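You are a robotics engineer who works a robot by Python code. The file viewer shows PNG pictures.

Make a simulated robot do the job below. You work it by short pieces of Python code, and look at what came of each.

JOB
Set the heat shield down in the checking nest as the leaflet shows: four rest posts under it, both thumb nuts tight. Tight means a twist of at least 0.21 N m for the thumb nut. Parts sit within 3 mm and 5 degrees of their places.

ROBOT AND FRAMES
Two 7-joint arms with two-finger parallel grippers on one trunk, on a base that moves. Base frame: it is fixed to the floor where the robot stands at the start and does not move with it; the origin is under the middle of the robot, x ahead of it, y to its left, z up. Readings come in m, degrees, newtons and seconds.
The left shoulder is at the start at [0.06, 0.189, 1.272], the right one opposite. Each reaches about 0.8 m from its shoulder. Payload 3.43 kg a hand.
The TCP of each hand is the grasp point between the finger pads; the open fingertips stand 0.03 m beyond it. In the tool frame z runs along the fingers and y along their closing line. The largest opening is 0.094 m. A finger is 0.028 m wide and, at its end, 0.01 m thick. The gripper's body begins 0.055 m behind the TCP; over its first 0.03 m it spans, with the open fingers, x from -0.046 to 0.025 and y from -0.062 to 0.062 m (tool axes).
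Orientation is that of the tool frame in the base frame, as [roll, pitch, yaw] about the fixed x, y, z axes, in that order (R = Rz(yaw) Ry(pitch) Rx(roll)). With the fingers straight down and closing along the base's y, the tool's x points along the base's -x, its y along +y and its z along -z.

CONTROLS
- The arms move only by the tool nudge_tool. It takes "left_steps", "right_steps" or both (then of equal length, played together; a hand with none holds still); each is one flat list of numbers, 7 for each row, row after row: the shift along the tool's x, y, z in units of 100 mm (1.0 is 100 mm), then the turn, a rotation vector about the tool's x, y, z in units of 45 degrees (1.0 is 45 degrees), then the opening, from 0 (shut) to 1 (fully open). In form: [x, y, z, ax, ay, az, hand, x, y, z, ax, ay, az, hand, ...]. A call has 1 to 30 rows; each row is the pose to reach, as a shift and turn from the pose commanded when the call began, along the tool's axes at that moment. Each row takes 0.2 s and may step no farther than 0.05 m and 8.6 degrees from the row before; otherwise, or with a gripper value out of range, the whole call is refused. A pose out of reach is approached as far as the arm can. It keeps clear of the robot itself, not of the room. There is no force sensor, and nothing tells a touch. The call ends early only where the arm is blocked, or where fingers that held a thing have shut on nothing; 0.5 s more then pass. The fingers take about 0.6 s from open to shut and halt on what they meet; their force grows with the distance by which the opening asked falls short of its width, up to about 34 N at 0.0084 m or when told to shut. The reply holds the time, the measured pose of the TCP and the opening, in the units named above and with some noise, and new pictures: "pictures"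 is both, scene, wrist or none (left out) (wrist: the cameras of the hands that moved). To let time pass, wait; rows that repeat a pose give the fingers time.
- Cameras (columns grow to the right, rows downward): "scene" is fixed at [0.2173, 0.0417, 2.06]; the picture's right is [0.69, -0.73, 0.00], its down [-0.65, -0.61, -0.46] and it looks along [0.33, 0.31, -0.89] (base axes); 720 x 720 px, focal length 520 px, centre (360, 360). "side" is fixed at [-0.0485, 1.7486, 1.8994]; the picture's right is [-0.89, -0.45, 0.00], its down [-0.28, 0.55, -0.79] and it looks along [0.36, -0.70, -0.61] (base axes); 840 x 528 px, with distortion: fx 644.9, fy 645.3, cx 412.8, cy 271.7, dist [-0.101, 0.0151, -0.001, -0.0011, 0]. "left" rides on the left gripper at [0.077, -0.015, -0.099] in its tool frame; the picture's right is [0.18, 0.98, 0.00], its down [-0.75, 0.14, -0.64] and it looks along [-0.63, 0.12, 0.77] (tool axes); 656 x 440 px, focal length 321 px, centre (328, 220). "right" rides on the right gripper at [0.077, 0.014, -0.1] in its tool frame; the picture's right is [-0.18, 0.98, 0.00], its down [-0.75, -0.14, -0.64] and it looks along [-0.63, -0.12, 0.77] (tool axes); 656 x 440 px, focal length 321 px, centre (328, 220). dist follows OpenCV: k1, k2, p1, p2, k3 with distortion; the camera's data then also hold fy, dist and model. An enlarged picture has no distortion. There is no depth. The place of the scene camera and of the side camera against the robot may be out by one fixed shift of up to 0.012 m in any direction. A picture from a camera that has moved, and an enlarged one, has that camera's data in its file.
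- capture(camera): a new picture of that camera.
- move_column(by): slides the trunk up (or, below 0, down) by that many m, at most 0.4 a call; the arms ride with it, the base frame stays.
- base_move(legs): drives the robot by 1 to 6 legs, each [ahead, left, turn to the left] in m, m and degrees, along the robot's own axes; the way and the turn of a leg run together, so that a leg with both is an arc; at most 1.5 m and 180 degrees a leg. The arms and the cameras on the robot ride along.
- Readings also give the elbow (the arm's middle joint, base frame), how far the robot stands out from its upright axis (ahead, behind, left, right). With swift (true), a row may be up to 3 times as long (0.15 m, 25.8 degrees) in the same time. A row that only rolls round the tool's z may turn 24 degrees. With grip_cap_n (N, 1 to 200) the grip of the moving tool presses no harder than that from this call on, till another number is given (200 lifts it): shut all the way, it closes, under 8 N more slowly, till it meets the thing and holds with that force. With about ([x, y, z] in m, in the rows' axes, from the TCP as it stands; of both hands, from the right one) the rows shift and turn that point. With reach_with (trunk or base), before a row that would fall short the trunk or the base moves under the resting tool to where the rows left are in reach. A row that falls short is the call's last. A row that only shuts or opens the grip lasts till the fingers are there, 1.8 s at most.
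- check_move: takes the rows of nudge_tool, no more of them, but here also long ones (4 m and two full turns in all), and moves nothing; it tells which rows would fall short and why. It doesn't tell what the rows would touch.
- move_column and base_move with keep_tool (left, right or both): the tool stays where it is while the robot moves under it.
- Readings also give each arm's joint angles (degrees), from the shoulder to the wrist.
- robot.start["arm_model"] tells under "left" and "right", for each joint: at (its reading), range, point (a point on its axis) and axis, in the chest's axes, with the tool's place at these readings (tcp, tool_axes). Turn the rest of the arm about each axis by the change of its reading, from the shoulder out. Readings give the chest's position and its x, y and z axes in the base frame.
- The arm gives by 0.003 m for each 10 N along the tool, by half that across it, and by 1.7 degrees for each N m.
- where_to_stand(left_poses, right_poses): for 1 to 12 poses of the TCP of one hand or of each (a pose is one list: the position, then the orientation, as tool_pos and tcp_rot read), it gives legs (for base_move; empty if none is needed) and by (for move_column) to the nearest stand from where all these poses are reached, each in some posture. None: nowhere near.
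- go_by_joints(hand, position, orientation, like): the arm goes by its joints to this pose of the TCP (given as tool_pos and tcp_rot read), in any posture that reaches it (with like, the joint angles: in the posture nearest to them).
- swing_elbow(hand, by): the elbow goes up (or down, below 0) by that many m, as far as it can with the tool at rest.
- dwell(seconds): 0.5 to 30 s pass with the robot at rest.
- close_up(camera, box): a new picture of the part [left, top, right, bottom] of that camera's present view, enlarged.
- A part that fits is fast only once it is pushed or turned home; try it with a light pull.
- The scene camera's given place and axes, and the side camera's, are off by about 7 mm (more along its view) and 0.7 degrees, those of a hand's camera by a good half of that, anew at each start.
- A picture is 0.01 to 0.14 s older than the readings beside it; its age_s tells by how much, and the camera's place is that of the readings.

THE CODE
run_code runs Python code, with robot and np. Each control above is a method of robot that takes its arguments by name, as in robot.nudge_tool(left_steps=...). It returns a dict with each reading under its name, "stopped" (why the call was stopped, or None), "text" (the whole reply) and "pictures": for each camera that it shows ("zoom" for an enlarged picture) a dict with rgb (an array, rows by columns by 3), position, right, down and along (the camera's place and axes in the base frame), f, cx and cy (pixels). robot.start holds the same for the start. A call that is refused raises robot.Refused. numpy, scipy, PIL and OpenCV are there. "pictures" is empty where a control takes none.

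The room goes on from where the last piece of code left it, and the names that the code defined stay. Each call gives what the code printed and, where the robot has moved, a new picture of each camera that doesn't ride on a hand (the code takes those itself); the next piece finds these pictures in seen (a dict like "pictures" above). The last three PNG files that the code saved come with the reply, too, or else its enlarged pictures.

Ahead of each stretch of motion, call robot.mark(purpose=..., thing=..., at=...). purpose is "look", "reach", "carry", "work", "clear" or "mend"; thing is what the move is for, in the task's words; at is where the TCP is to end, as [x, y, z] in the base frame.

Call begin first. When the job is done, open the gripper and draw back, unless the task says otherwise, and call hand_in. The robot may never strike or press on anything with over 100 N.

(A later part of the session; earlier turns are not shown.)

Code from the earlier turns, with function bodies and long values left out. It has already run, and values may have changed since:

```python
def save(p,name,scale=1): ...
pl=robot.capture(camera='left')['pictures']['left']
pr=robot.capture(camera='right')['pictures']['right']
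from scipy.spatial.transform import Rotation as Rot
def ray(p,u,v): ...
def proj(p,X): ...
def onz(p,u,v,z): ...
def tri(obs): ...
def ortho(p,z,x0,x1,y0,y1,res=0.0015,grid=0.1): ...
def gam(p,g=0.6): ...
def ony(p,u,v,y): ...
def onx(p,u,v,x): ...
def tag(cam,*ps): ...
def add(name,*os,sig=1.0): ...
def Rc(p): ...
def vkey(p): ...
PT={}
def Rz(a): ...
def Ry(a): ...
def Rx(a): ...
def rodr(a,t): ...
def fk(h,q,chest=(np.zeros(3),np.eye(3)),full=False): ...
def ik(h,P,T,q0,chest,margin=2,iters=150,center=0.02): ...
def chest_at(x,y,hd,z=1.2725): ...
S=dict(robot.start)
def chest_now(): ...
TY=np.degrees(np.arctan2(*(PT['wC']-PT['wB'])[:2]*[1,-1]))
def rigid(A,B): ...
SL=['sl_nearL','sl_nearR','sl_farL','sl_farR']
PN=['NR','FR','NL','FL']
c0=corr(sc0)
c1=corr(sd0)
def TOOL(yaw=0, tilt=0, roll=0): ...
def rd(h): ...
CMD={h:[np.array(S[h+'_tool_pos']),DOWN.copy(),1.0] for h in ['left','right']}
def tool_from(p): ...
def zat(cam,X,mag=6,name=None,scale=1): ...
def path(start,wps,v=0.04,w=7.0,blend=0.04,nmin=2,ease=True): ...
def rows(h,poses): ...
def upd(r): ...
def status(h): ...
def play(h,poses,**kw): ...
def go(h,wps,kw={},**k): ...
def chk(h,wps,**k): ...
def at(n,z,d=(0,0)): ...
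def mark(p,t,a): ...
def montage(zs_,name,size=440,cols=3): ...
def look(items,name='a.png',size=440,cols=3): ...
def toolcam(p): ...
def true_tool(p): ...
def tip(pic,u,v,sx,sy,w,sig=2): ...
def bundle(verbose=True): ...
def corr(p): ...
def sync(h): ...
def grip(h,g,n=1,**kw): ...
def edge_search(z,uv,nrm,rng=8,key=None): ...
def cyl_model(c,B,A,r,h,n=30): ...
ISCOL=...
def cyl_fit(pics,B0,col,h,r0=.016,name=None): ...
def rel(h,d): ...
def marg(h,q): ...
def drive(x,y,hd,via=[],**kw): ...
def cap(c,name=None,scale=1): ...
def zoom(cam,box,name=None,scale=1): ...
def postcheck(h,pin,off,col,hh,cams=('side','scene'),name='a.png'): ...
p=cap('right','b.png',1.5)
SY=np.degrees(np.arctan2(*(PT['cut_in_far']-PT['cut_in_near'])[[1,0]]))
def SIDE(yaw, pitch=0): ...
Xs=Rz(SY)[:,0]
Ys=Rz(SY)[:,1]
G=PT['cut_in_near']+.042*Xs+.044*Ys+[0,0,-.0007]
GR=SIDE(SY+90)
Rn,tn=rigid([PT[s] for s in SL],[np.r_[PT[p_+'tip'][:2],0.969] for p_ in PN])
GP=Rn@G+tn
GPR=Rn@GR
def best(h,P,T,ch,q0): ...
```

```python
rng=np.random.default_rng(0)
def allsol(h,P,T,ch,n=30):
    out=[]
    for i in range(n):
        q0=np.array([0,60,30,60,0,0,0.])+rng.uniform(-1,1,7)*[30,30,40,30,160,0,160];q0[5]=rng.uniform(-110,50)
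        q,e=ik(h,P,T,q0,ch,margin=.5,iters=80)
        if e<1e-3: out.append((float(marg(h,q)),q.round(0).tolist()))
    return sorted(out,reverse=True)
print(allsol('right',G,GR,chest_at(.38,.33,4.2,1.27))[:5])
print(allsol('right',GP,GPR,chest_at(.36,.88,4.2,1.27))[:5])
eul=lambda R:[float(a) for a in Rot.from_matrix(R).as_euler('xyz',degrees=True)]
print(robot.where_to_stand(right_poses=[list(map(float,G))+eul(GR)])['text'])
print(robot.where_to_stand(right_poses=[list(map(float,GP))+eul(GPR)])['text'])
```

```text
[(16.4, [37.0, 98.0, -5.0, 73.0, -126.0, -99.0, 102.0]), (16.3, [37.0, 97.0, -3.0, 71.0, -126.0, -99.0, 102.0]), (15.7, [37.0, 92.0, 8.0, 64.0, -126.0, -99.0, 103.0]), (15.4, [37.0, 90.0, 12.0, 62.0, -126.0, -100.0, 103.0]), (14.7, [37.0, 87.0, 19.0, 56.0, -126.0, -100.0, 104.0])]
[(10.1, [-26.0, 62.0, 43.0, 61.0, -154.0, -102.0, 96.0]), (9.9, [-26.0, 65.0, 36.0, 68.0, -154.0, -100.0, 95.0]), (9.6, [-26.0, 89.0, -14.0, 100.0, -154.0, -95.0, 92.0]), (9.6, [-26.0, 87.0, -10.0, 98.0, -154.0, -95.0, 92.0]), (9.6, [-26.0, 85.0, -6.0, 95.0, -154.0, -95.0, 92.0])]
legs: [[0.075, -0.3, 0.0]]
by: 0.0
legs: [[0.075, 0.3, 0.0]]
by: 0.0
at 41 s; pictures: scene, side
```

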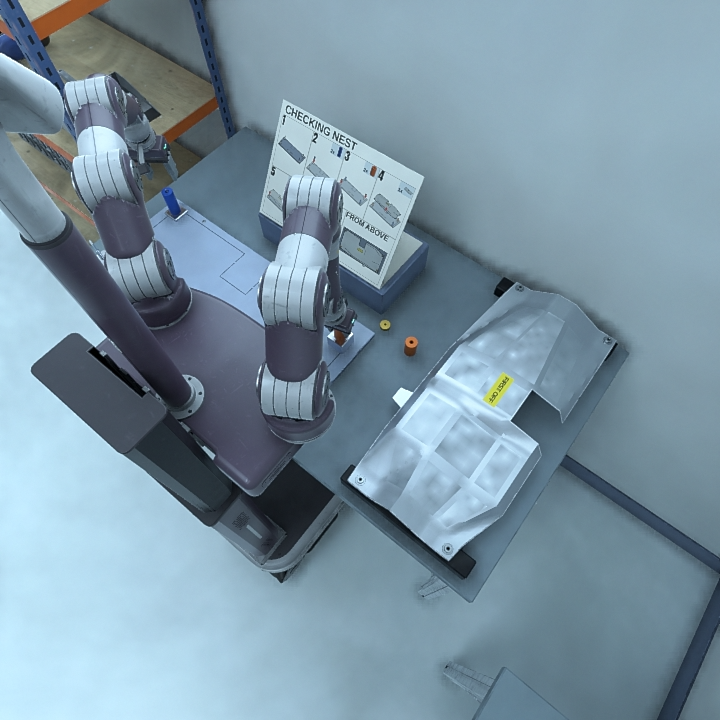

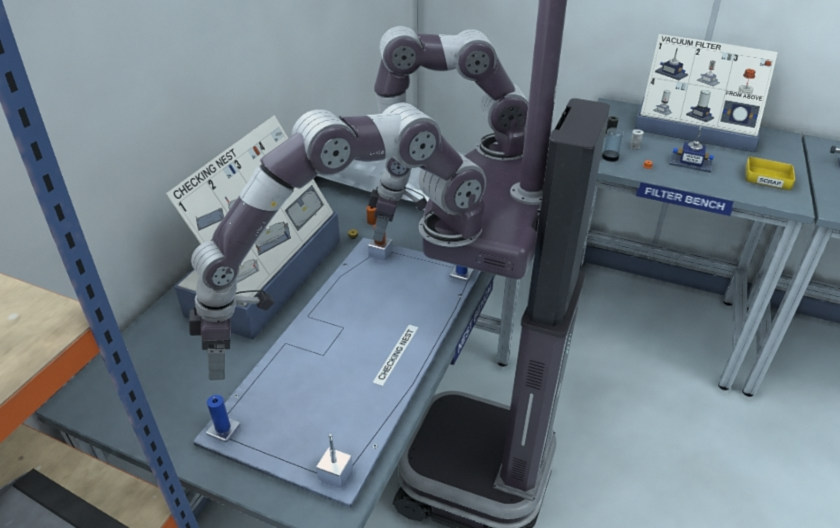

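```python
for C in [(.38,.33,4.2,1.27),(.40,.30,4.2,1.27),(.42,.30,4.2,1.27),(.42,.30,4.2,1.33)]:
    print(C,[best('right',G+d,GR,chest_at(*C),[30,70,30,60,-120,-100,100]) for d in ([0,0,0],-.09*Ys)])
Xn=Rz(TY)[:,0];Yn=Rz(TY)[:,1]
for D in [(.36,.88,4.2,1.27),(.38,.85,4.2,1.27),(.39,.82,4.2,1.27),(.39,.82,4.2,1.33),(.39,.78,4.2,1.27),(.36,.82,15,1.27)]:
    print(D,[best('right',GP+d,T,chest_at(*D),[-20,60,30,60,-150,-105,95]) for d,T in (([0,0,0],GPR),([0,0,.05],GPR),(.065*Xn+[0,0,.02],SIDE(184.3,35)))])
def sim(h,poses,q,ch,step=2):
    for i,(P,R,g) in enumerate(poses):
        q,e=ik(h,P,R,q,ch,margin=.5)
        if i%step==0 or i==len(poses)-1: print(i,P.round(3),q.round(0),round(e,4))
    return q
wp=[(rel('right',[0,0,80]),None,None),([.72,.36,1.10],SIDE(40,50)@Rz(-60),.6),([.70,.27,1.10],SIDE(94.3,5),.5)]
print(np.degrees(Rot.from_matrix(CMD['right'][1].T@SIDE(20,75)).as_rotvec()))
q=sim('right',path(CMD['right'],wp),S['right_joint angles'],chest_now())
chk('right',wp)
```

```text
(0.38, 0.33, 4.2, 1.27) [(np.float64(16.4), [37.0, 99.0, -7.0, 74.0, -126.0, -99.0, 102.0]), (np.float64(3.0), [45.0, 109.0, -12.0, 52.0, -131.0, -112.0, 113.0])]
(0.4, 0.3, 4.2, 1.27) [(np.float64(21.1), [35.0, 96.0, -5.0, 82.0, -125.0, -94.0, 96.0]), (np.float64(10.6), [44.0, 102.0, -9.0, 66.0, -132.0, -104.0, 105.0])]
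(0.42, 0.3, 4.2, 1.27) [(np.float64(22.3), [36.0, 94.0, -4.0, 86.0, -126.0, -92.0, 93.0]), (np.float64(13.0), [46.0, 100.0, -8.0, 71.0, -135.0, -102.0, 102.0])]
(0.42, 0.3, 4.2, 1.33) [(np.float64(20.9), [36.0, 107.0, -5.0, 72.0, -126.0, -94.0, 95.0]), (np.float64(8.8), [46.0, 115.0, -10.0, 52.0, -134.0, -106.0, 106.0])]
(0.36, 0.88, 4.2, 1.27) [(np.float64(10.1), [-26.0, 58.0, 53.0, 52.0, -154.0, -105.0, 97.0]), (np.float64(9.9), [-26.0, 59.0, 30.0, 81.0, -154.0, -100.0, 95.0]), (np.float64(4.5), [-24.0, 62.0, -4.0, 105.0, -160.0, -71.0, 97.0])]
(0.38, 0.85, 4.2, 1.27) [(np.float64(15.3), [-31.0, 68.0, 29.0, 73.0, -149.0, -98.0, 95.0]), (np.float64(15.4), [-31.0, 59.0, 30.0, 81.0, -149.0, -99.0, 96.0]), (np.float64(8.9), [-29.0, 62.0, -4.0, 105.0, -155.0, -70.0, 99.0])]
(0.39, 0.82, 4.2, 1.27) [(np.float64(18.8), [-35.0, 84.0, -2.0, 91.0, -144.0, -96.0, 94.0]), (np.float64(17.9), [-35.0, 75.0, -2.0, 99.0, -144.0, -97.0, 95.0]), (np.float64(12.3), [-33.0, 63.0, -5.0, 103.0, -152.0, -71.0, 101.0])]
(0.39, 0.82, 4.2, 1.33) [(np.float64(18.0), [-35.0, 95.0, -3.0, 79.0, -144.0, -97.0, 95.0]), (np.float64(18.8), [-35.0, 85.0, -2.0, 89.0, -144.0, -96.0, 94.0]), (np.float64(13.0), [-33.0, 72.0, -4.0, 97.0, -151.0, -68.0, 99.0])]
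(0.39, 0.78, 4.2, 1.27) [(np.float64(14.7), [-40.0, 86.0, -4.0, 85.0, -140.0, -100.0, 99.0]), (np.float64(14.1), [-40.0, 77.0, -4.0, 92.0, -139.0, -101.0, 99.0]), (np.float64(15.0), [-37.0, 66.0, -6.0, 97.0, -149.0, -75.0, 105.0])]
(0.36, 0.82, 15, 1.27) [(np.float64(17.8), [-23.0, 82.0, -1.0, 94.0, -146.0, -94.0, 93.0]), (np.float64(17.9), [-23.0, 74.0, -1.0, 101.0, -146.0, -95.0, 93.0]), (np.float64(11.3), [-21.0, 62.0, -4.0, 106.0, -153.0, -69.0, 99.0])]
[-0. -0. 90.]
0 [0.67  0.533 0.963] [-31.  32.  38. 114.  12. -19.   3.] 0.0
2 [0.673 0.523 1.025] [-28.  20.  35. 123.  12. -13.   1.] 0.0
4 [0.691 0.462 1.06 ] [ -9.  10.  37. 130. -24. -22.  21.] 0.0
6 [0.711 0.391 1.088] [ 17.  13.  30. 134. -55. -34.  31.] 0.0
8 [0.718 0.35  1.1  ] [ 33.  22.  21. 132. -86. -41.  50.] 0.0
10 [0.714 0.332 1.1  ] [  40.   32.   14.  125. -109.  -51.   70.] 0.0
12 [0.71  0.314 1.1  ] [  44.   41.   10.  116. -123.  -64.   83.] 0.0
14 [0.706 0.297 1.1  ] [  47.   51.    8.  106. -132.  -78.   92.] 0.0
16 [0.702 0.279 1.1  ] [  48.   61.    5.   95. -137.  -92.   99.] 0.0
18 [0.7  0.27 1.1 ] [  49.   66.    4.   90. -138.  -99.  103.] 0.0
19 every row is in reach
at 41 s; pictures: scene, side
```

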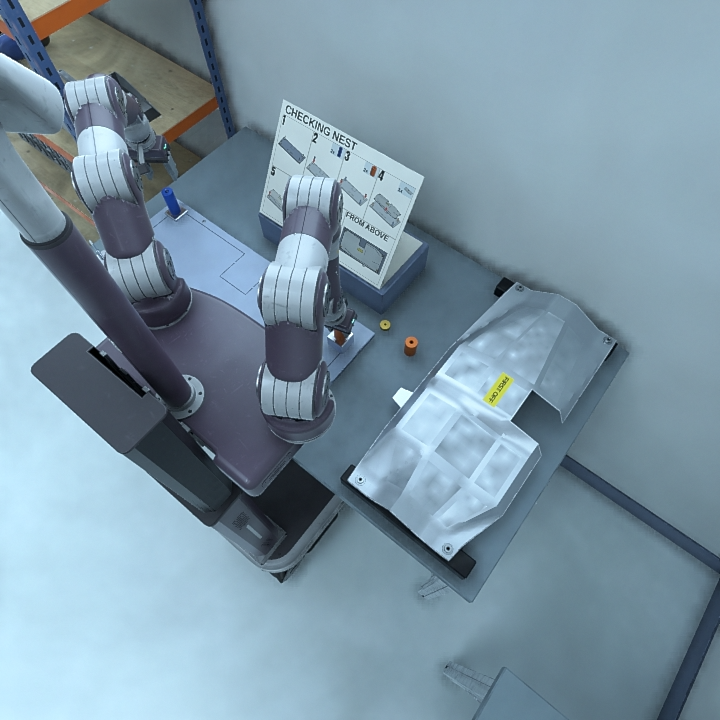

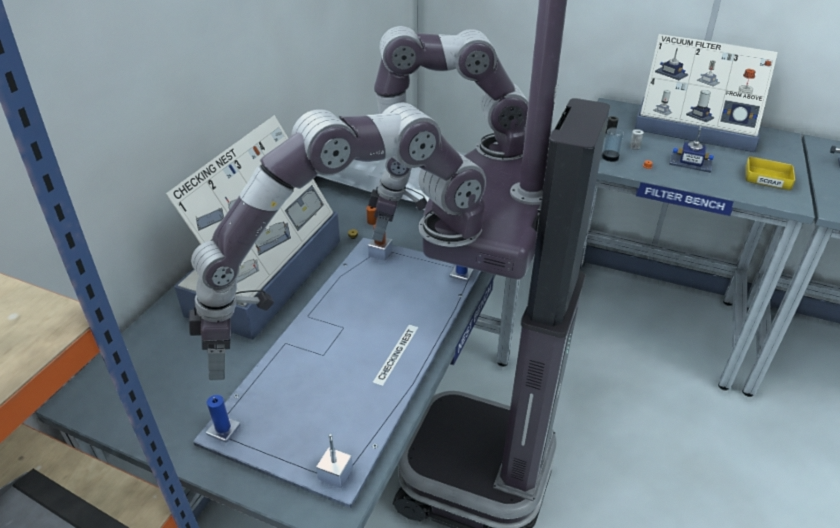

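```python
wp=[(rel('right',[0,0,80]),None,.6),([.70,.25,1.10],SIDE(94.3,15),.55)]
q=sim('right',path(CMD['right'],wp),S['right_joint angles'],chest_now(),4)
chk('right',wp)
assert q[4]<-100 and q[5]<-60
mark('clear','orange rest post',[.70,.25,1.10])
grip('right',.6)
r=go('right',wp)
wp=[([.66,.85,1.07],TOOL(0,10),None),([.69,.55,1.06],TOOL(-30,10),None),(at('or1',1.0),TOOL(-40,10),None),(at('or1',.901,(-.001,0)),None,None)]
chk('left',wp)
q=sim('left',path(CMD['left'],wp),S['left_joint angles'],chest_now(),4)
```

```text
0 [0.67  0.533 0.963] [-31.  32.  38. 114.  12. -19.   3.] 0.0
4 [0.676 0.482 1.045] [ -9.  24.  22. 133. -50. -19.  46.] 0.0
8 [0.686 0.379 1.069] [  29.   40.    4.  129. -118.  -45.   84.] 0.0
12 [0.697 0.276 1.094] [  47.   59.   -2.  103. -140.  -83.  101.] 0.0
14 [0.7  0.25 1.1 ] [  50.   65.   -2.   95. -141.  -93.  105.] 0.0
15 every row is in reach
right t 42.2 P [0.6674 0.5315 0.9549] P-cmd mm [-2.8 -1.3  1.9] rot [-0.1   0.13  0.21] | read-P [ 1.   1.  -1.8] [-0.06  0.02  0.16] w 0.0567 q [-30.1, 33.2, 38.9, 113.5, 10.7, -20.3, 3.9] chest z 1.2756
right t 46.4 P [0.6996 0.2497 1.1028] P-cmd mm [-0.4 -0.3  2.8] rot [-0.08  0.08  0.25] | read-P [-0.3 -0.4 -1.5] [ 0.08 -0.08 -0.05] w 0.0535 q [50.2, 63.5, -1.7, 94.3, -141.7, -93.5, 105.0] chest z 1.2735
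25 every row is in reach
0 [0.655 1.159 1.061] [ 53.  37.  30.  69.   6.  35. -23.] 0.0
4 [0.657 1.01  1.065] [ 42.  15.  41.  94.  13.  21. -37.] 0.0
8 [0.661 0.851 1.069] [ 19.   2.  46. 112.  21.  11. -43.] 0.0
12 [0.676 0.692 1.065] [-13.  11.  33. 121.  16.   5. -23.] 0.0
16 [0.699 0.537 1.054] [-37.  29.  18. 112.  -2.  11.   4.] 0.0
20 [0.77  0.406 1.004] [-45.  56.   8.  79.  -1.  27.   2.] 0.0
24 [0.781 0.387 0.901] [-46.  75.   7.  63.  -1.  26.   2.] 0.0
at 46 s; pictures: scene, side
```

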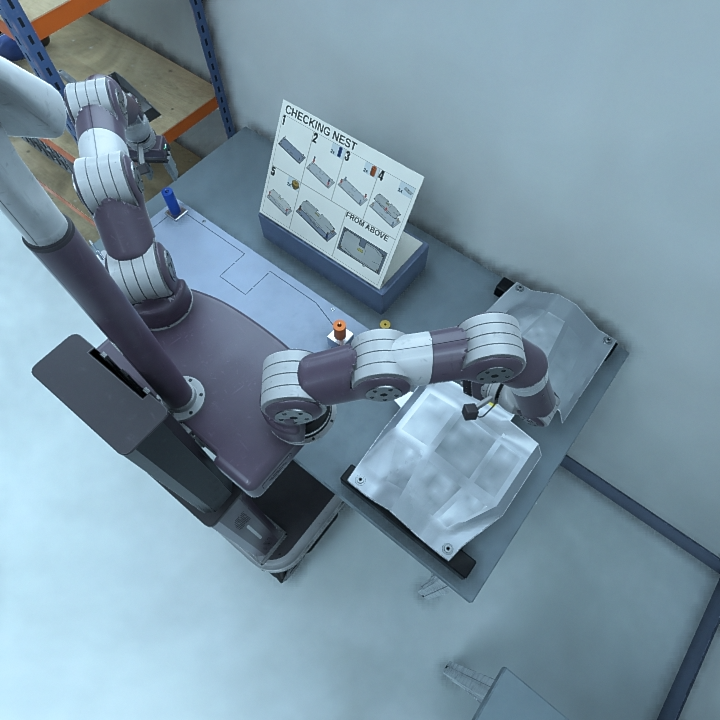

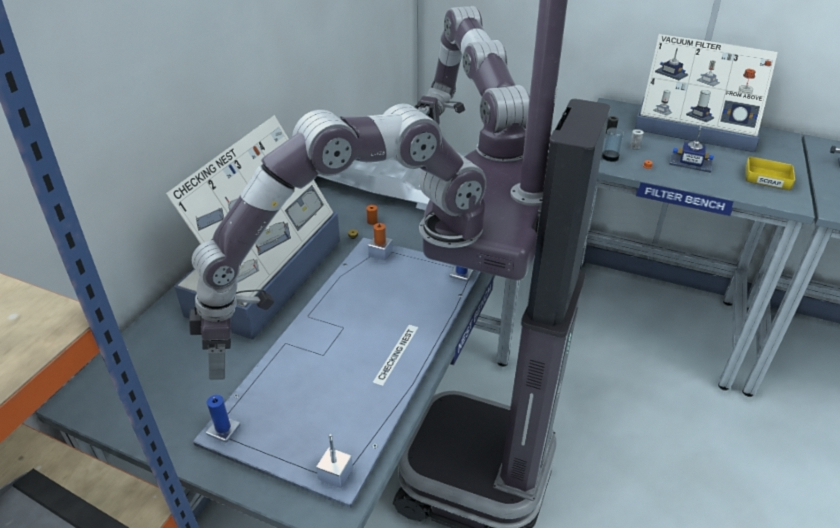

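```python
mark('reach','second orange rest post',at('or1',.899))
r=go('left',wp)
p=cap('left','b.png',1.5);P,R=true_tool(p);print(P,PT['or1'])
M=look([('left','or1',2.5),('side','FRtip',6),('right','or1',3)])
```

```text
left t 52.6 P [0.7804 0.3893 0.8958] P-cmd mm [-0.2  2.7 -5.2] rot [ 0.03 -0.11  0.19] | read-P [ 0.8 -0.2  1.6] [-0.02 -0.03 -0.07] w 0.0564 q [-45.7, 71.8, 15.7, 56.5, -0.6, 25.8, 1.9] chest z 1.2755
[0.7807 0.3887 0.8958] [0.7815 0.3866 0.8998]
left or1 [220.6 220.9]
side FRtip [660.8 220.2]
right or1 [1100.6  219.9]
at 53 s; pictures: scene, side, b.png, a.png
```

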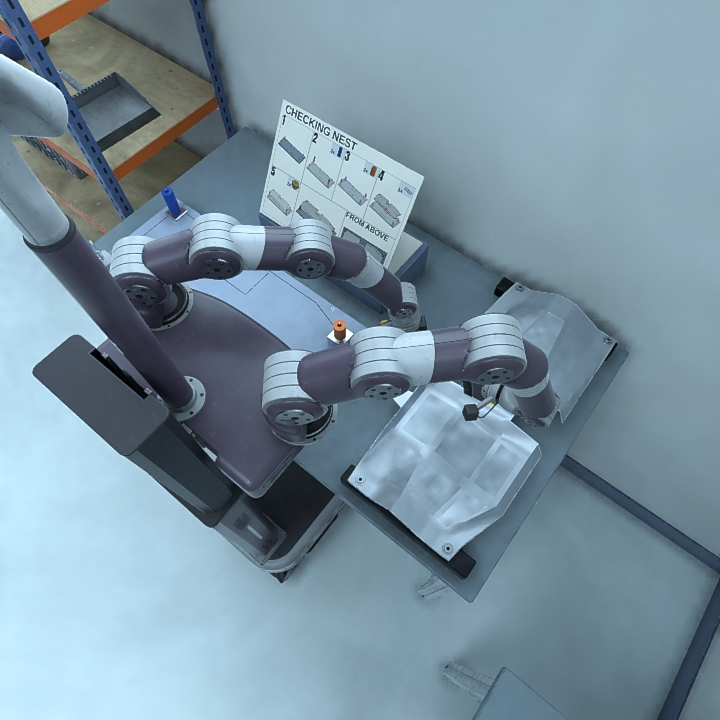

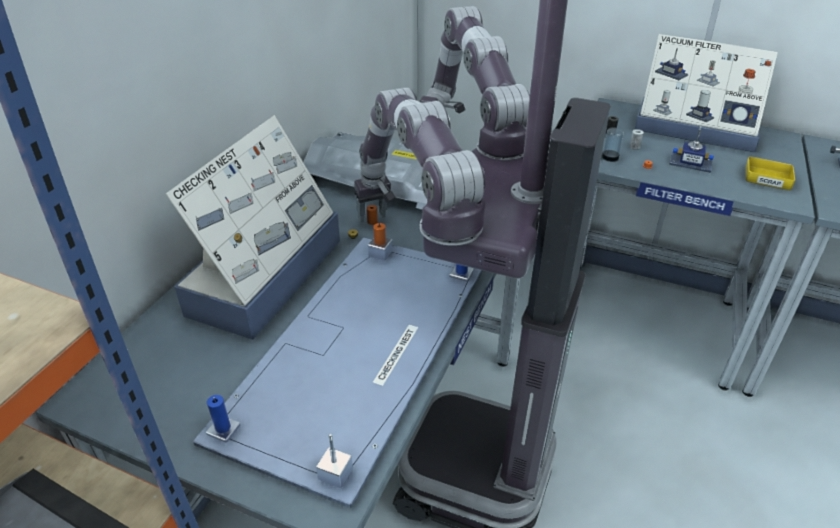

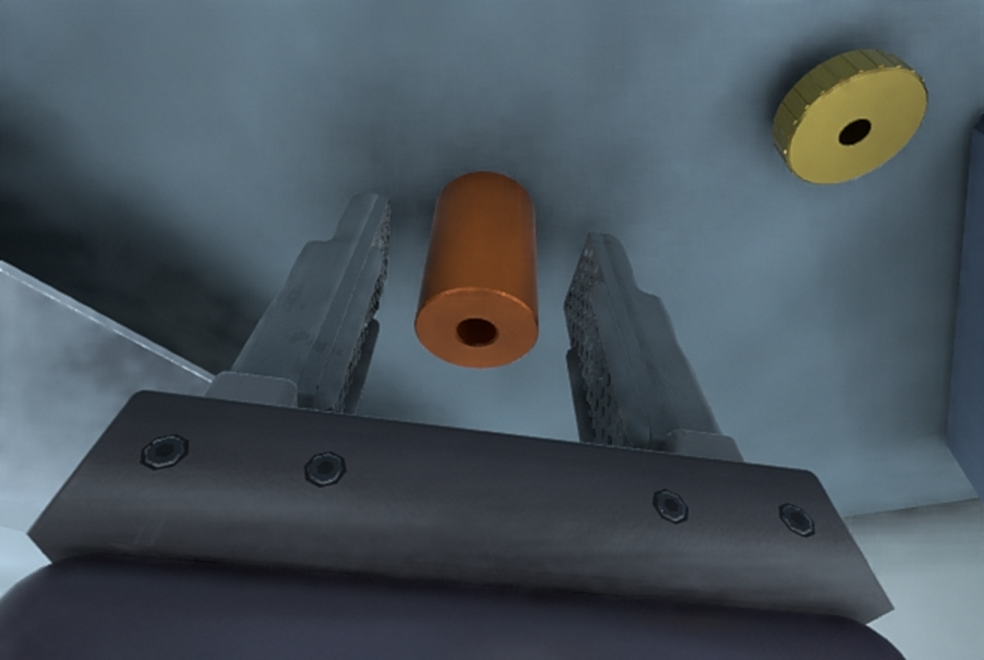

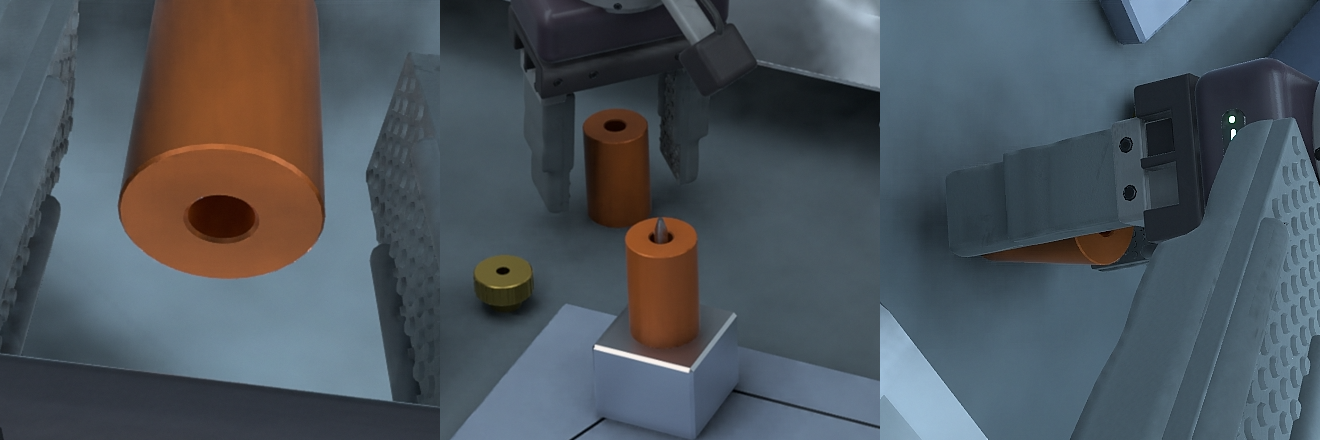

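```python
add('or1',(M[0],221.5,219.5),(M[1],615.5,125));add('nut1',(p,855/1.5,131/1.5),sig=.6);add('nut1',(M[1],503,270.5))
grip('left',0.0)
mark('carry','second orange rest post',at('NLtip',.952))
off=Rz(65)@[.002,0,0];dd=off+[.0005,.001,0]
wp=[(rel('left',[-3,3,120]),None,None),([.70,.52,1.065],TOOL(-30,10),None),([.66,.86,1.07],TOOL(15,10),None),(at('NLtip',1.065)-dd,TOOL(65,10),None),(at('NLtip',1.038)-dd,None,None)]
chk('left',wp)
r=go('left',wp,v=0.045)
B=postcheck('left','NL',[off[0]*1e3,off[1]*1e3,-46],'orange',.05)
p=cap('left','b.png',1.5)
```

```text
left t 54.4 P [0.7812 0.3889 0.896 ] P-cmd mm [ 0.6  2.2 -5. ] rot [0.13 0.11 0.13] | read-P [-0.2  0.3  1. ] [-0.06 -0.04 -0.03] w 0.0315 q [-45.7, 72.0, 15.6, 56.3, -0.5, 26.2, 1.7] chest z 1.2755
29 every row is in reach
left t 60.6 P [0.4057 1.1807 1.0345] P-cmd mm [ 1.8  1.3 -3.5] rot [ 0.3   0.03 -0.36] | read-P [-0.7  1.9  0.7] [-0.12 -0.12  0.06] w 0.0315 q [83.7, 28.4, 37.3, 82.5, 10.4, 22.7, -32.9] chest z 1.2744
bottom [ 407.6 1182.1  988.1] lean [-1.72  1.79] r 15.62 n [48, 0, 49] med mm 0.07
post-pinbase [ 2.4 -0.1 83.2] tool-based [ 2.2 -0.1 83.6] post-tcp [  1.1   1.8 -46.4]
at 61 s; pictures: scene, side, a.png, b.png
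```

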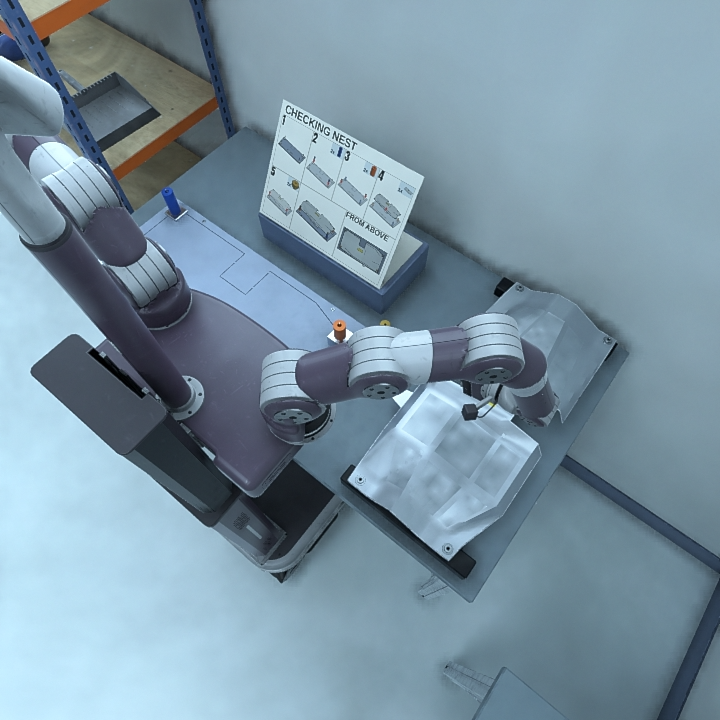

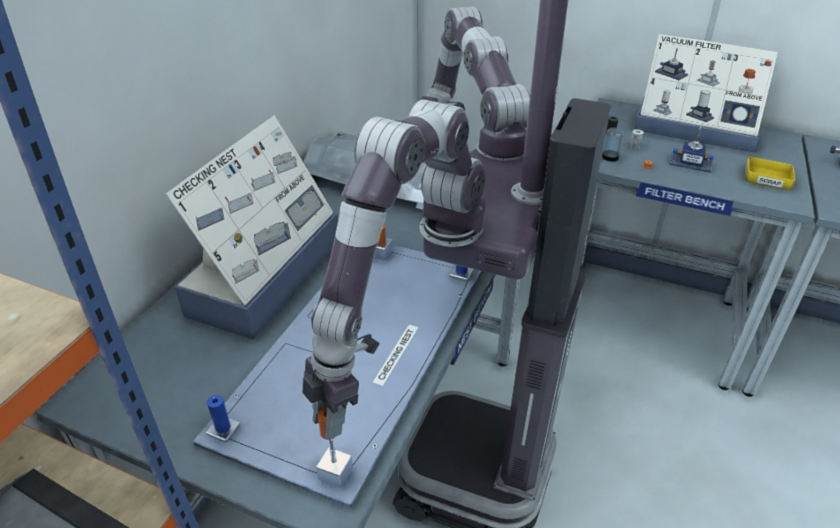

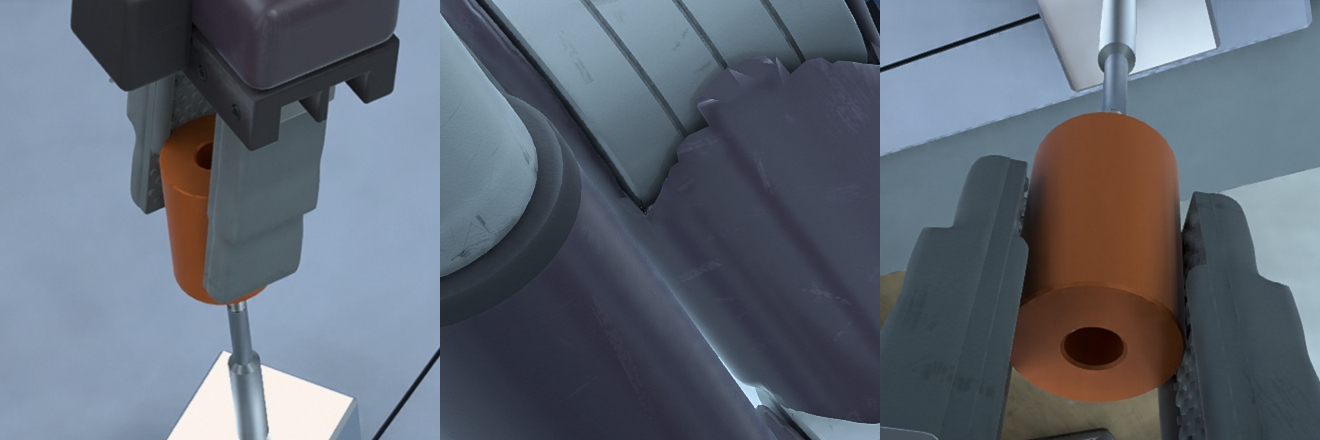

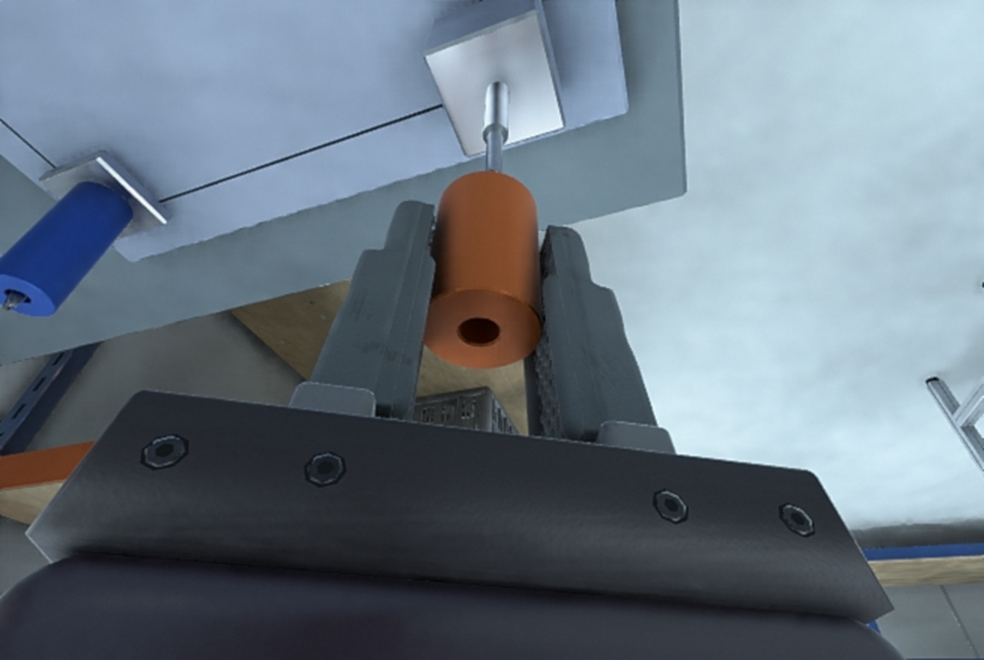

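```python
add('FLtip',(p,5/1.5,306/1.5),sig=1);add('NLbase',(p,497.5/1.5,91/1.5),sig=1)
r=go('left',[(rel('left',[-2.1,0,-1.5]),None,None),(rel('left',[-2.1,0,-40]),None,None)],v=0.012,blend=0.002)
B=postcheck('left','NL',[1,1.8,-46.2],'orange',.05,cams=('side',))
```

```text
left t 62.2 P [0.4027 1.1823 0.9949] P-cmd mm [ 0.9  2.9 -3.1] rot [ 0.34  0.1  -0.36] | read-P [ 0.1 -1.4  0.4] [-0.16 -0.18 -0.04] w 0.0315 q [84.1, 33.7, 39.4, 79.4, 12.8, 18.6, -35.8] chest z 1.2744
bottom [ 404.3 1183.1  949.3] lean [-1.54  1.5 ] r 15.38 n [42, 53] med mm 0.08
post-pinbase [-1.   0.9 44.5] tool-based [-0.7  1.5 43.8] post-tcp [  0.7   1.2 -45.6]
at 62 s; pictures: scene, side, a.png
```

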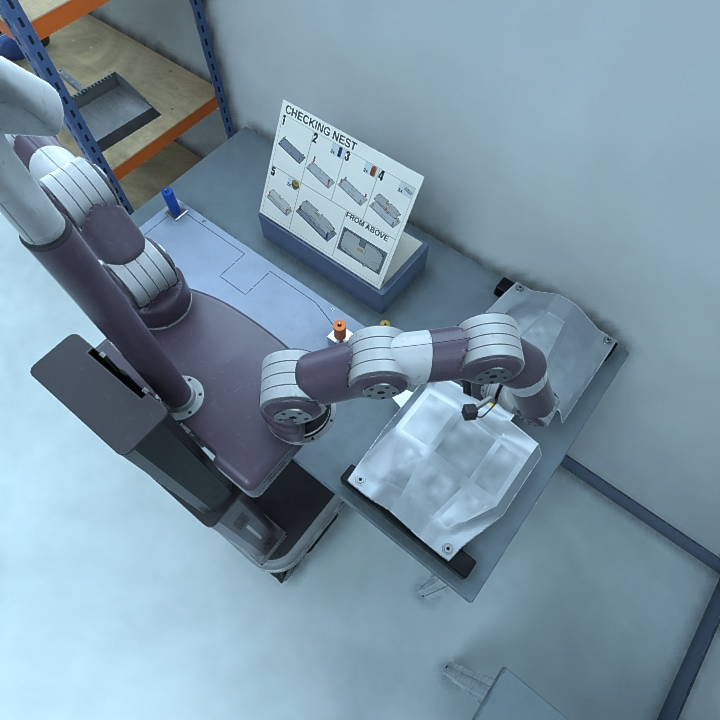

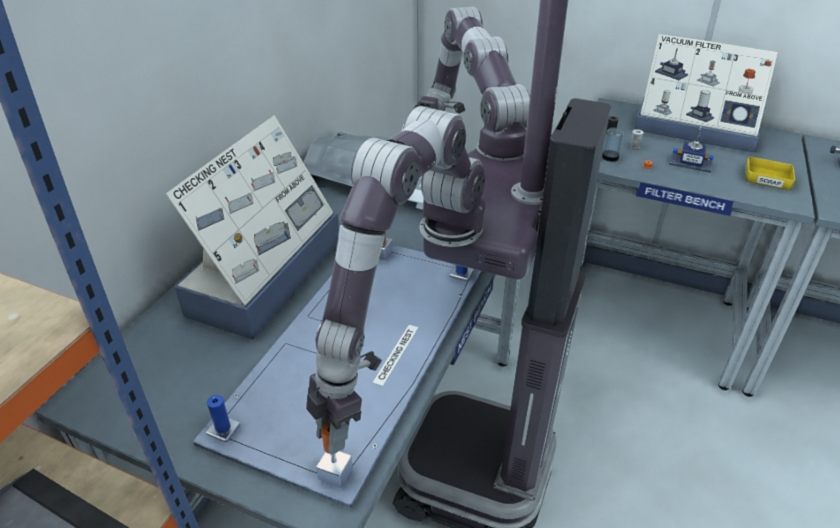

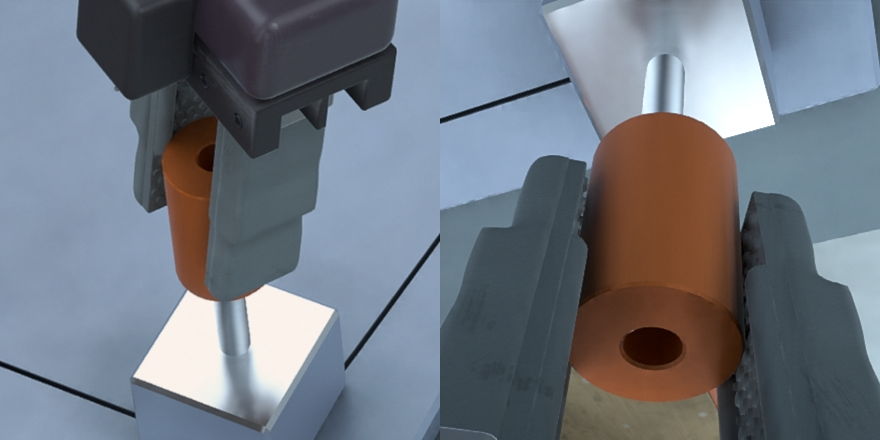

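```python
r=go('left',[(rel('left',[.6,-.9,-4]),None,None),(rel('left',[.6,-.9,-45.5]),None,None)],v=0.012,blend=0.002)
B=postcheck('left','NL',[1,1.8,-46.2],'orange',.05,cams=('side',))
p=cap('left','b.png',1.5)
```

```text
left t 63.6 P [0.4036 1.1819 0.9506] P-cmd mm [ 1.3  3.4 -1.9] rot [ 0.28 -0.03  0.17] | read-P [ 0.5 -1.2  0.2] [-0.09 -0.05 -0.07] w 0.0315 q [83.9, 40.3, 41.1, 74.8, 15.8, 15.0, -38.3] chest z 1.2745
bottom [ 405.5 1182.6  904.9] lean [-1.79  1.83] r 15.41 n [36, 42] med mm 0.09
post-pinbase [0.3 0.4 0. ] tool-based [ 0.3  1.1 -0.5] post-tcp [  1.    1.1 -45.7]
at 64 s; pictures: scene, side, a.png, b.png
```

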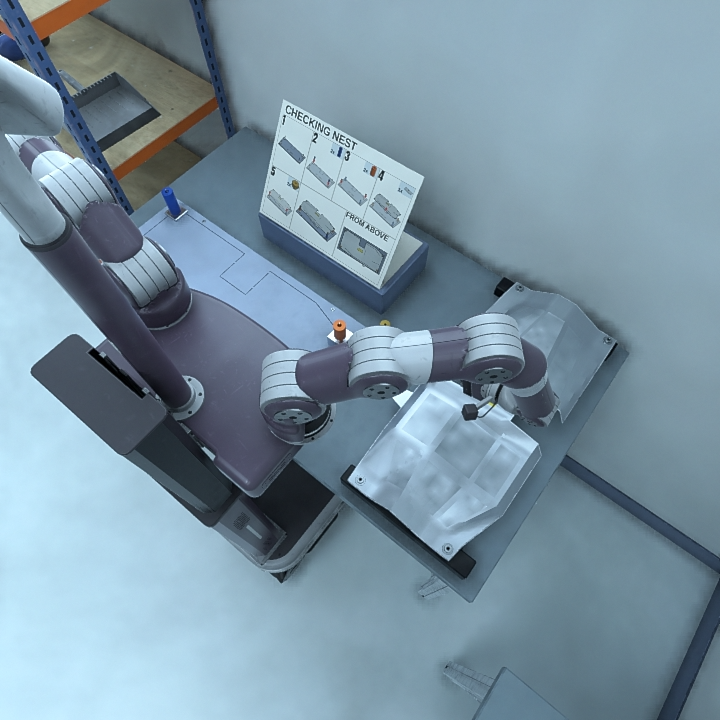

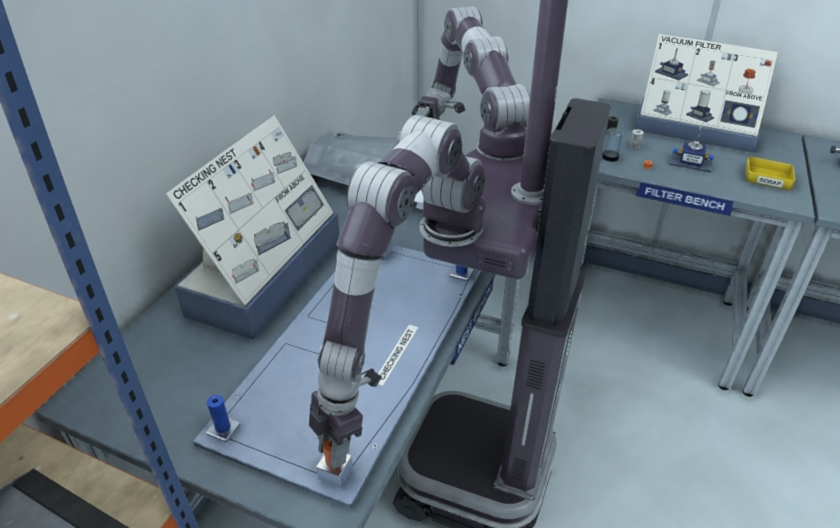

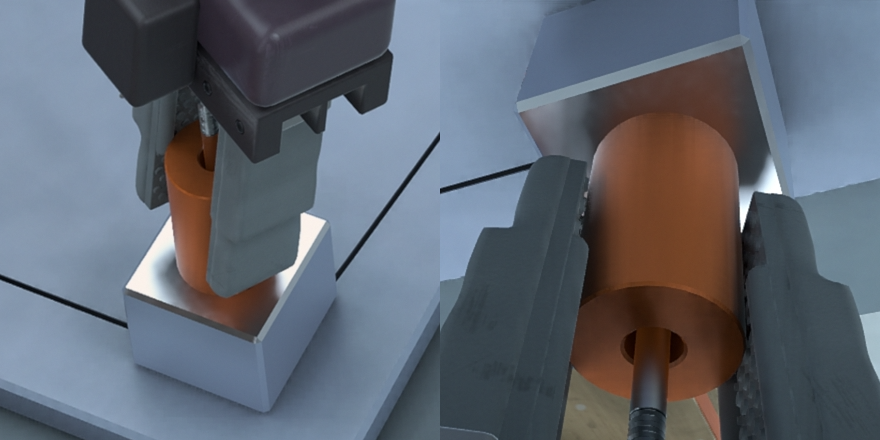

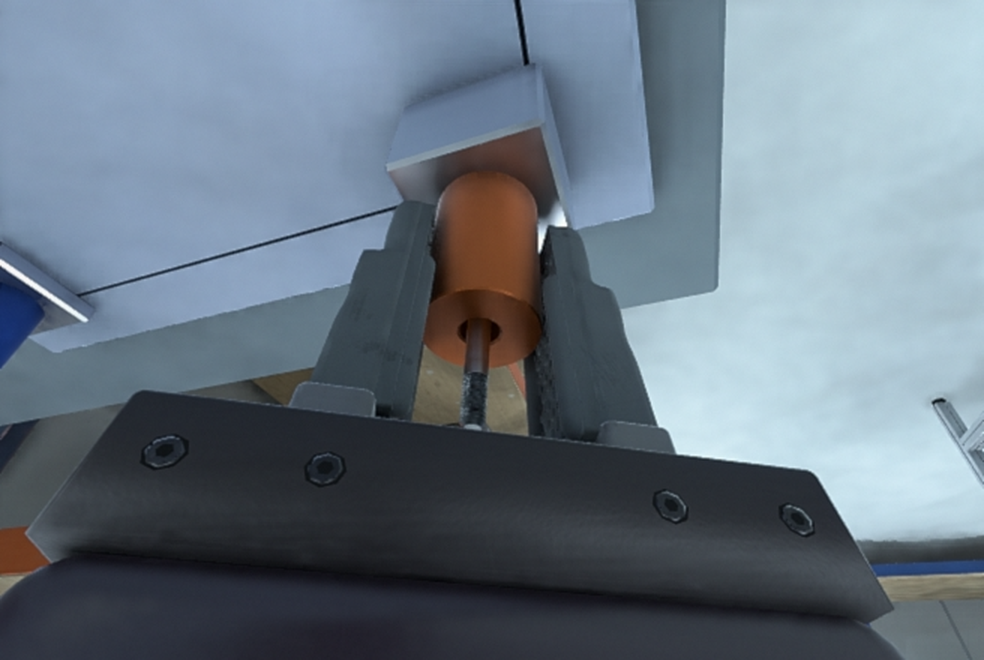

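```python
bundle()
D=(.39,.82,4.2);chD=chest_at(*D,1.274)
def camat(h,P,R):
    t=toolcam(pl if h=='left' else pr);q=dict(t);q['position']=P+R@t['position']
    for k_ in('right','down','along'): q[k_]=R@t[k_]
    return q
for P_,T_ in [([.66,1.15,1.17],TOOL(90,0)),([.66,1.15,1.17],TOOL(110,0)),([.68,1.12,1.17],TOOL(110,0)),([.68,1.12,1.17],TOOL(95,-5)),([.68,1.12,1.17],TOOL(80,-10))]:
    P_=np.array(P_);c=camat('left',P_,T_);q,e=ik('left',P_,T_,[30,0,30,110,0,40,30],chD)
    print(P_,q.round(0),round(e,4),[proj(c,at(n,.99)).round(0) for n in('NLtip','FLtip')],proj(c,PT['scrFL']).round(0))
print('shelf upright',tri([(c0,128,215),(c1,192,527)]),[ony(c1,u,v,1.39) for u,v in[(195,527),(18,0)]],[ony(c0,u,v,1.39) for u,v in[(133,211),(20,0)]])
```

```text
rms 0.40 tool rms 0.57 [ 0.0138  0.0299  0.0007  0.024   0.0216  0.0394 -0.0634] view rms [0.83 0.68 0.75 0.5  0.44 0.38]
scene [ 0.5 -5.7 10.2] [-0.06  0.25  0.85] | side [-0.1 -3.2 -9.3] [-0.02 -0.09 -0.04] | left [ 2.7 -0.5  3.8] [-0.11 -0.17 -0.18] | right [ 2.1 -4.3 -4.4] [-0.06 -0.26 -0.26]
stands [[0.0, 0.0, 0.0], [0.32, -0.03, -0.02]]
[0.66 1.15 1.17] [ 27.  -7.  29. 120.   0.  38.  58.] 0.0 [array([579., 160.]), array([314., 131.])] [298.  -2.]
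[0.66 1.15 1.17] [ 27.  -8.  30. 120.   0.  38.  78.] 0.0 [array([507., 222.]), array([296., 124.])] [313. -12.]
[0.68 1.12 1.17] [ 20.  -7.  30. 119.   0.  38.  86.] 0.0 [array([498., 245.]), array([300., 159.])] [315.  29.]
[0.68 1.12 1.17] [ 23.  -5.  29. 118.   7.  40.  62.] 0.0 [array([552., 221.]), array([319., 180.])] [310.  59.]
[0.68 1.12 1.17] [ 26.  -2.  28. 116.  11.  46.  42.] 0.0 [array([598., 178.]), array([338., 196.])] [305.  87.]
shelf upright (array([0.5893, 1.3748, 0.8057]), array([0.0147, 0.0147])) [array([0.5713, 1.39  , 0.856 ]), array([0.5359, 1.39  , 1.7601])] [array([0.6017, 1.39  , 0.784 ]), array([0.608 , 1.39  , 1.4145])]
at 64 s; pictures: none, as the robot has not moved
```

```python
mark('clear','second orange rest post',[.60,.876,1.17])
wp=[(rel('left',[0,0,95]),None,.6),([.55,1.05,1.14],TOOL(85,3),None),([.60,.876,1.172],TOOL(95,0),None)]
chk('left',wp)
grip('left',.6)
r=go('left',wp,v=0.045)
mark('reach','heat shield',G)
r=drive(.41,.30,4.2)
status('right')
p=cap('right','b.png',1.5)
```

```text
15 every row is in reach
left t 64.2 P [0.4031 1.181  0.9501] P-cmd mm [ 0.8  2.5 -2.4] rot [ 0.21 -0.01  0.1 ] | read-P [-0.1  0.1 -1.8] [0.01 0.01 0.02] w 0.0567 q [83.9, 40.5, 41.2, 74.7, 15.8, 14.8, -38.3] chest z 1.2744
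left t 68.0 P [0.6006 0.8783 1.1687] P-cmd mm [ 0.6  2.3 -3.3] rot [ 0.44  0.05 -0.1 ] | read-P [-0.4  0.   0.1] [-0.13 -0.12 -0.2 ] w 0.0567 q [26.8, -8.8, 31.5, 120.2, -0.3, 36.9, 63.7] chest z 1.2776
base [0.4169 0.3033 4.9   ] t 70.3
right t 70.3 P [0.7824 0.0031 1.1008] P-cmd mm [-0.5 -0.9  0.9] rot [ 0.11  0.1  -0.21] | read-P [-0.2 -2.4 -1.3] [-0.01 -0.09 -0.09] w 0.0535 q [50.2, 59.7, 7.9, 88.1, -141.7, -93.9, 105.3] chest z 1.2778
at 70 s; pictures: scene, side, b.png
```

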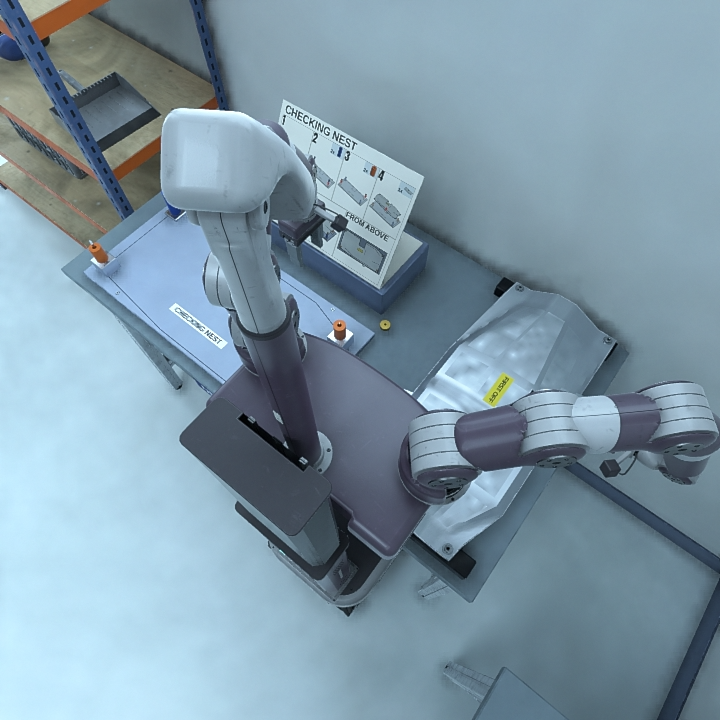

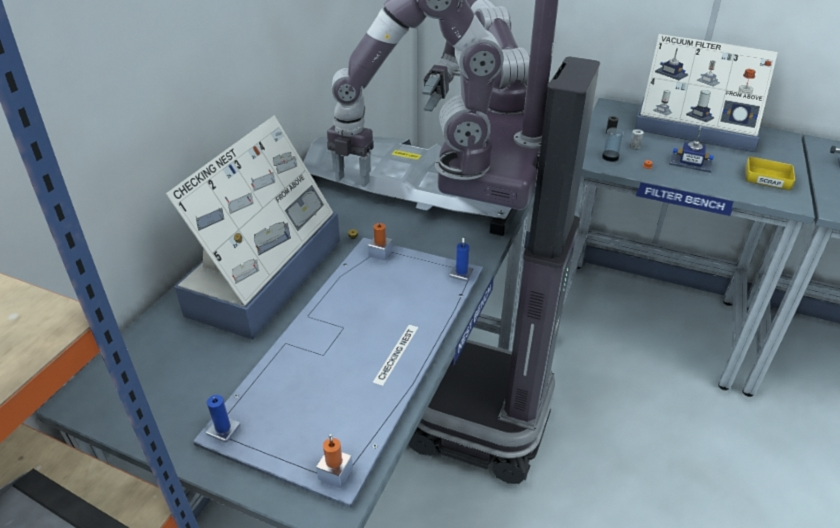

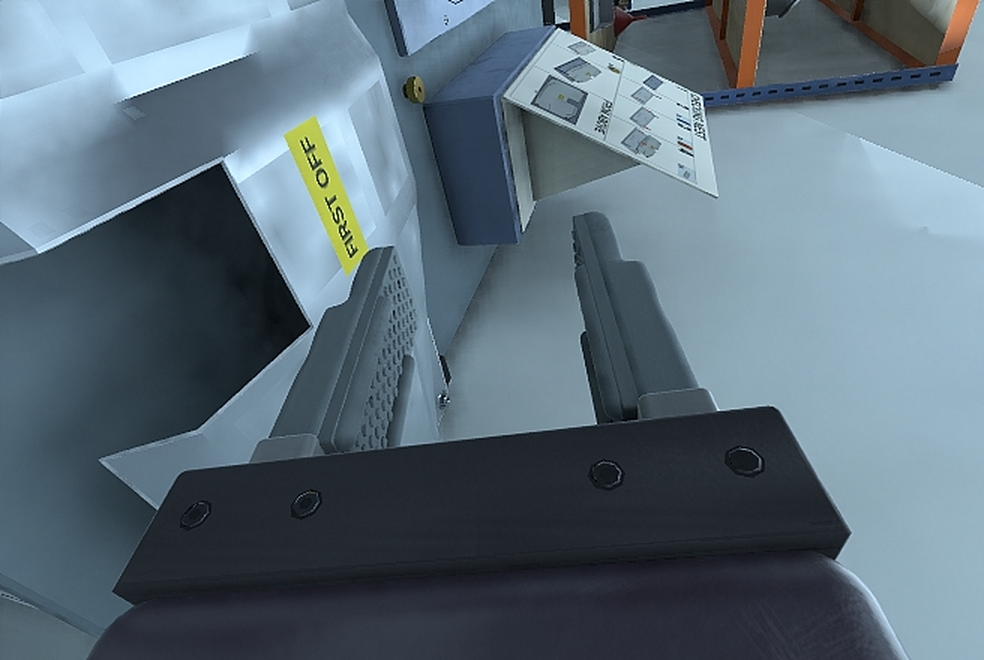

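```python
M=look([('right','cut_in_near',4),('right','cut_in_far',4),('right','lab3',4),('right','sl_farL',6),('right','cut_out_near',4),('right',[1.07,.55,.86],6)])
save(gam(zat('right',[.93,.13,.86],3),.4),'b.png')
pL=cap('left','c.png',1.5)
```

```text
right cut_in_near [220.6 221.8]
right cut_in_far [660.7 221.6]
right lab3 [1100.9  220.1]
right sl_farL [220.3 661.6]
right cut_out_near [510.9 658.5]
right [1.07, 0.55, 0.86] [1100.7  661.4]
at 70 s; pictures: a.png, b.png, c.png
```

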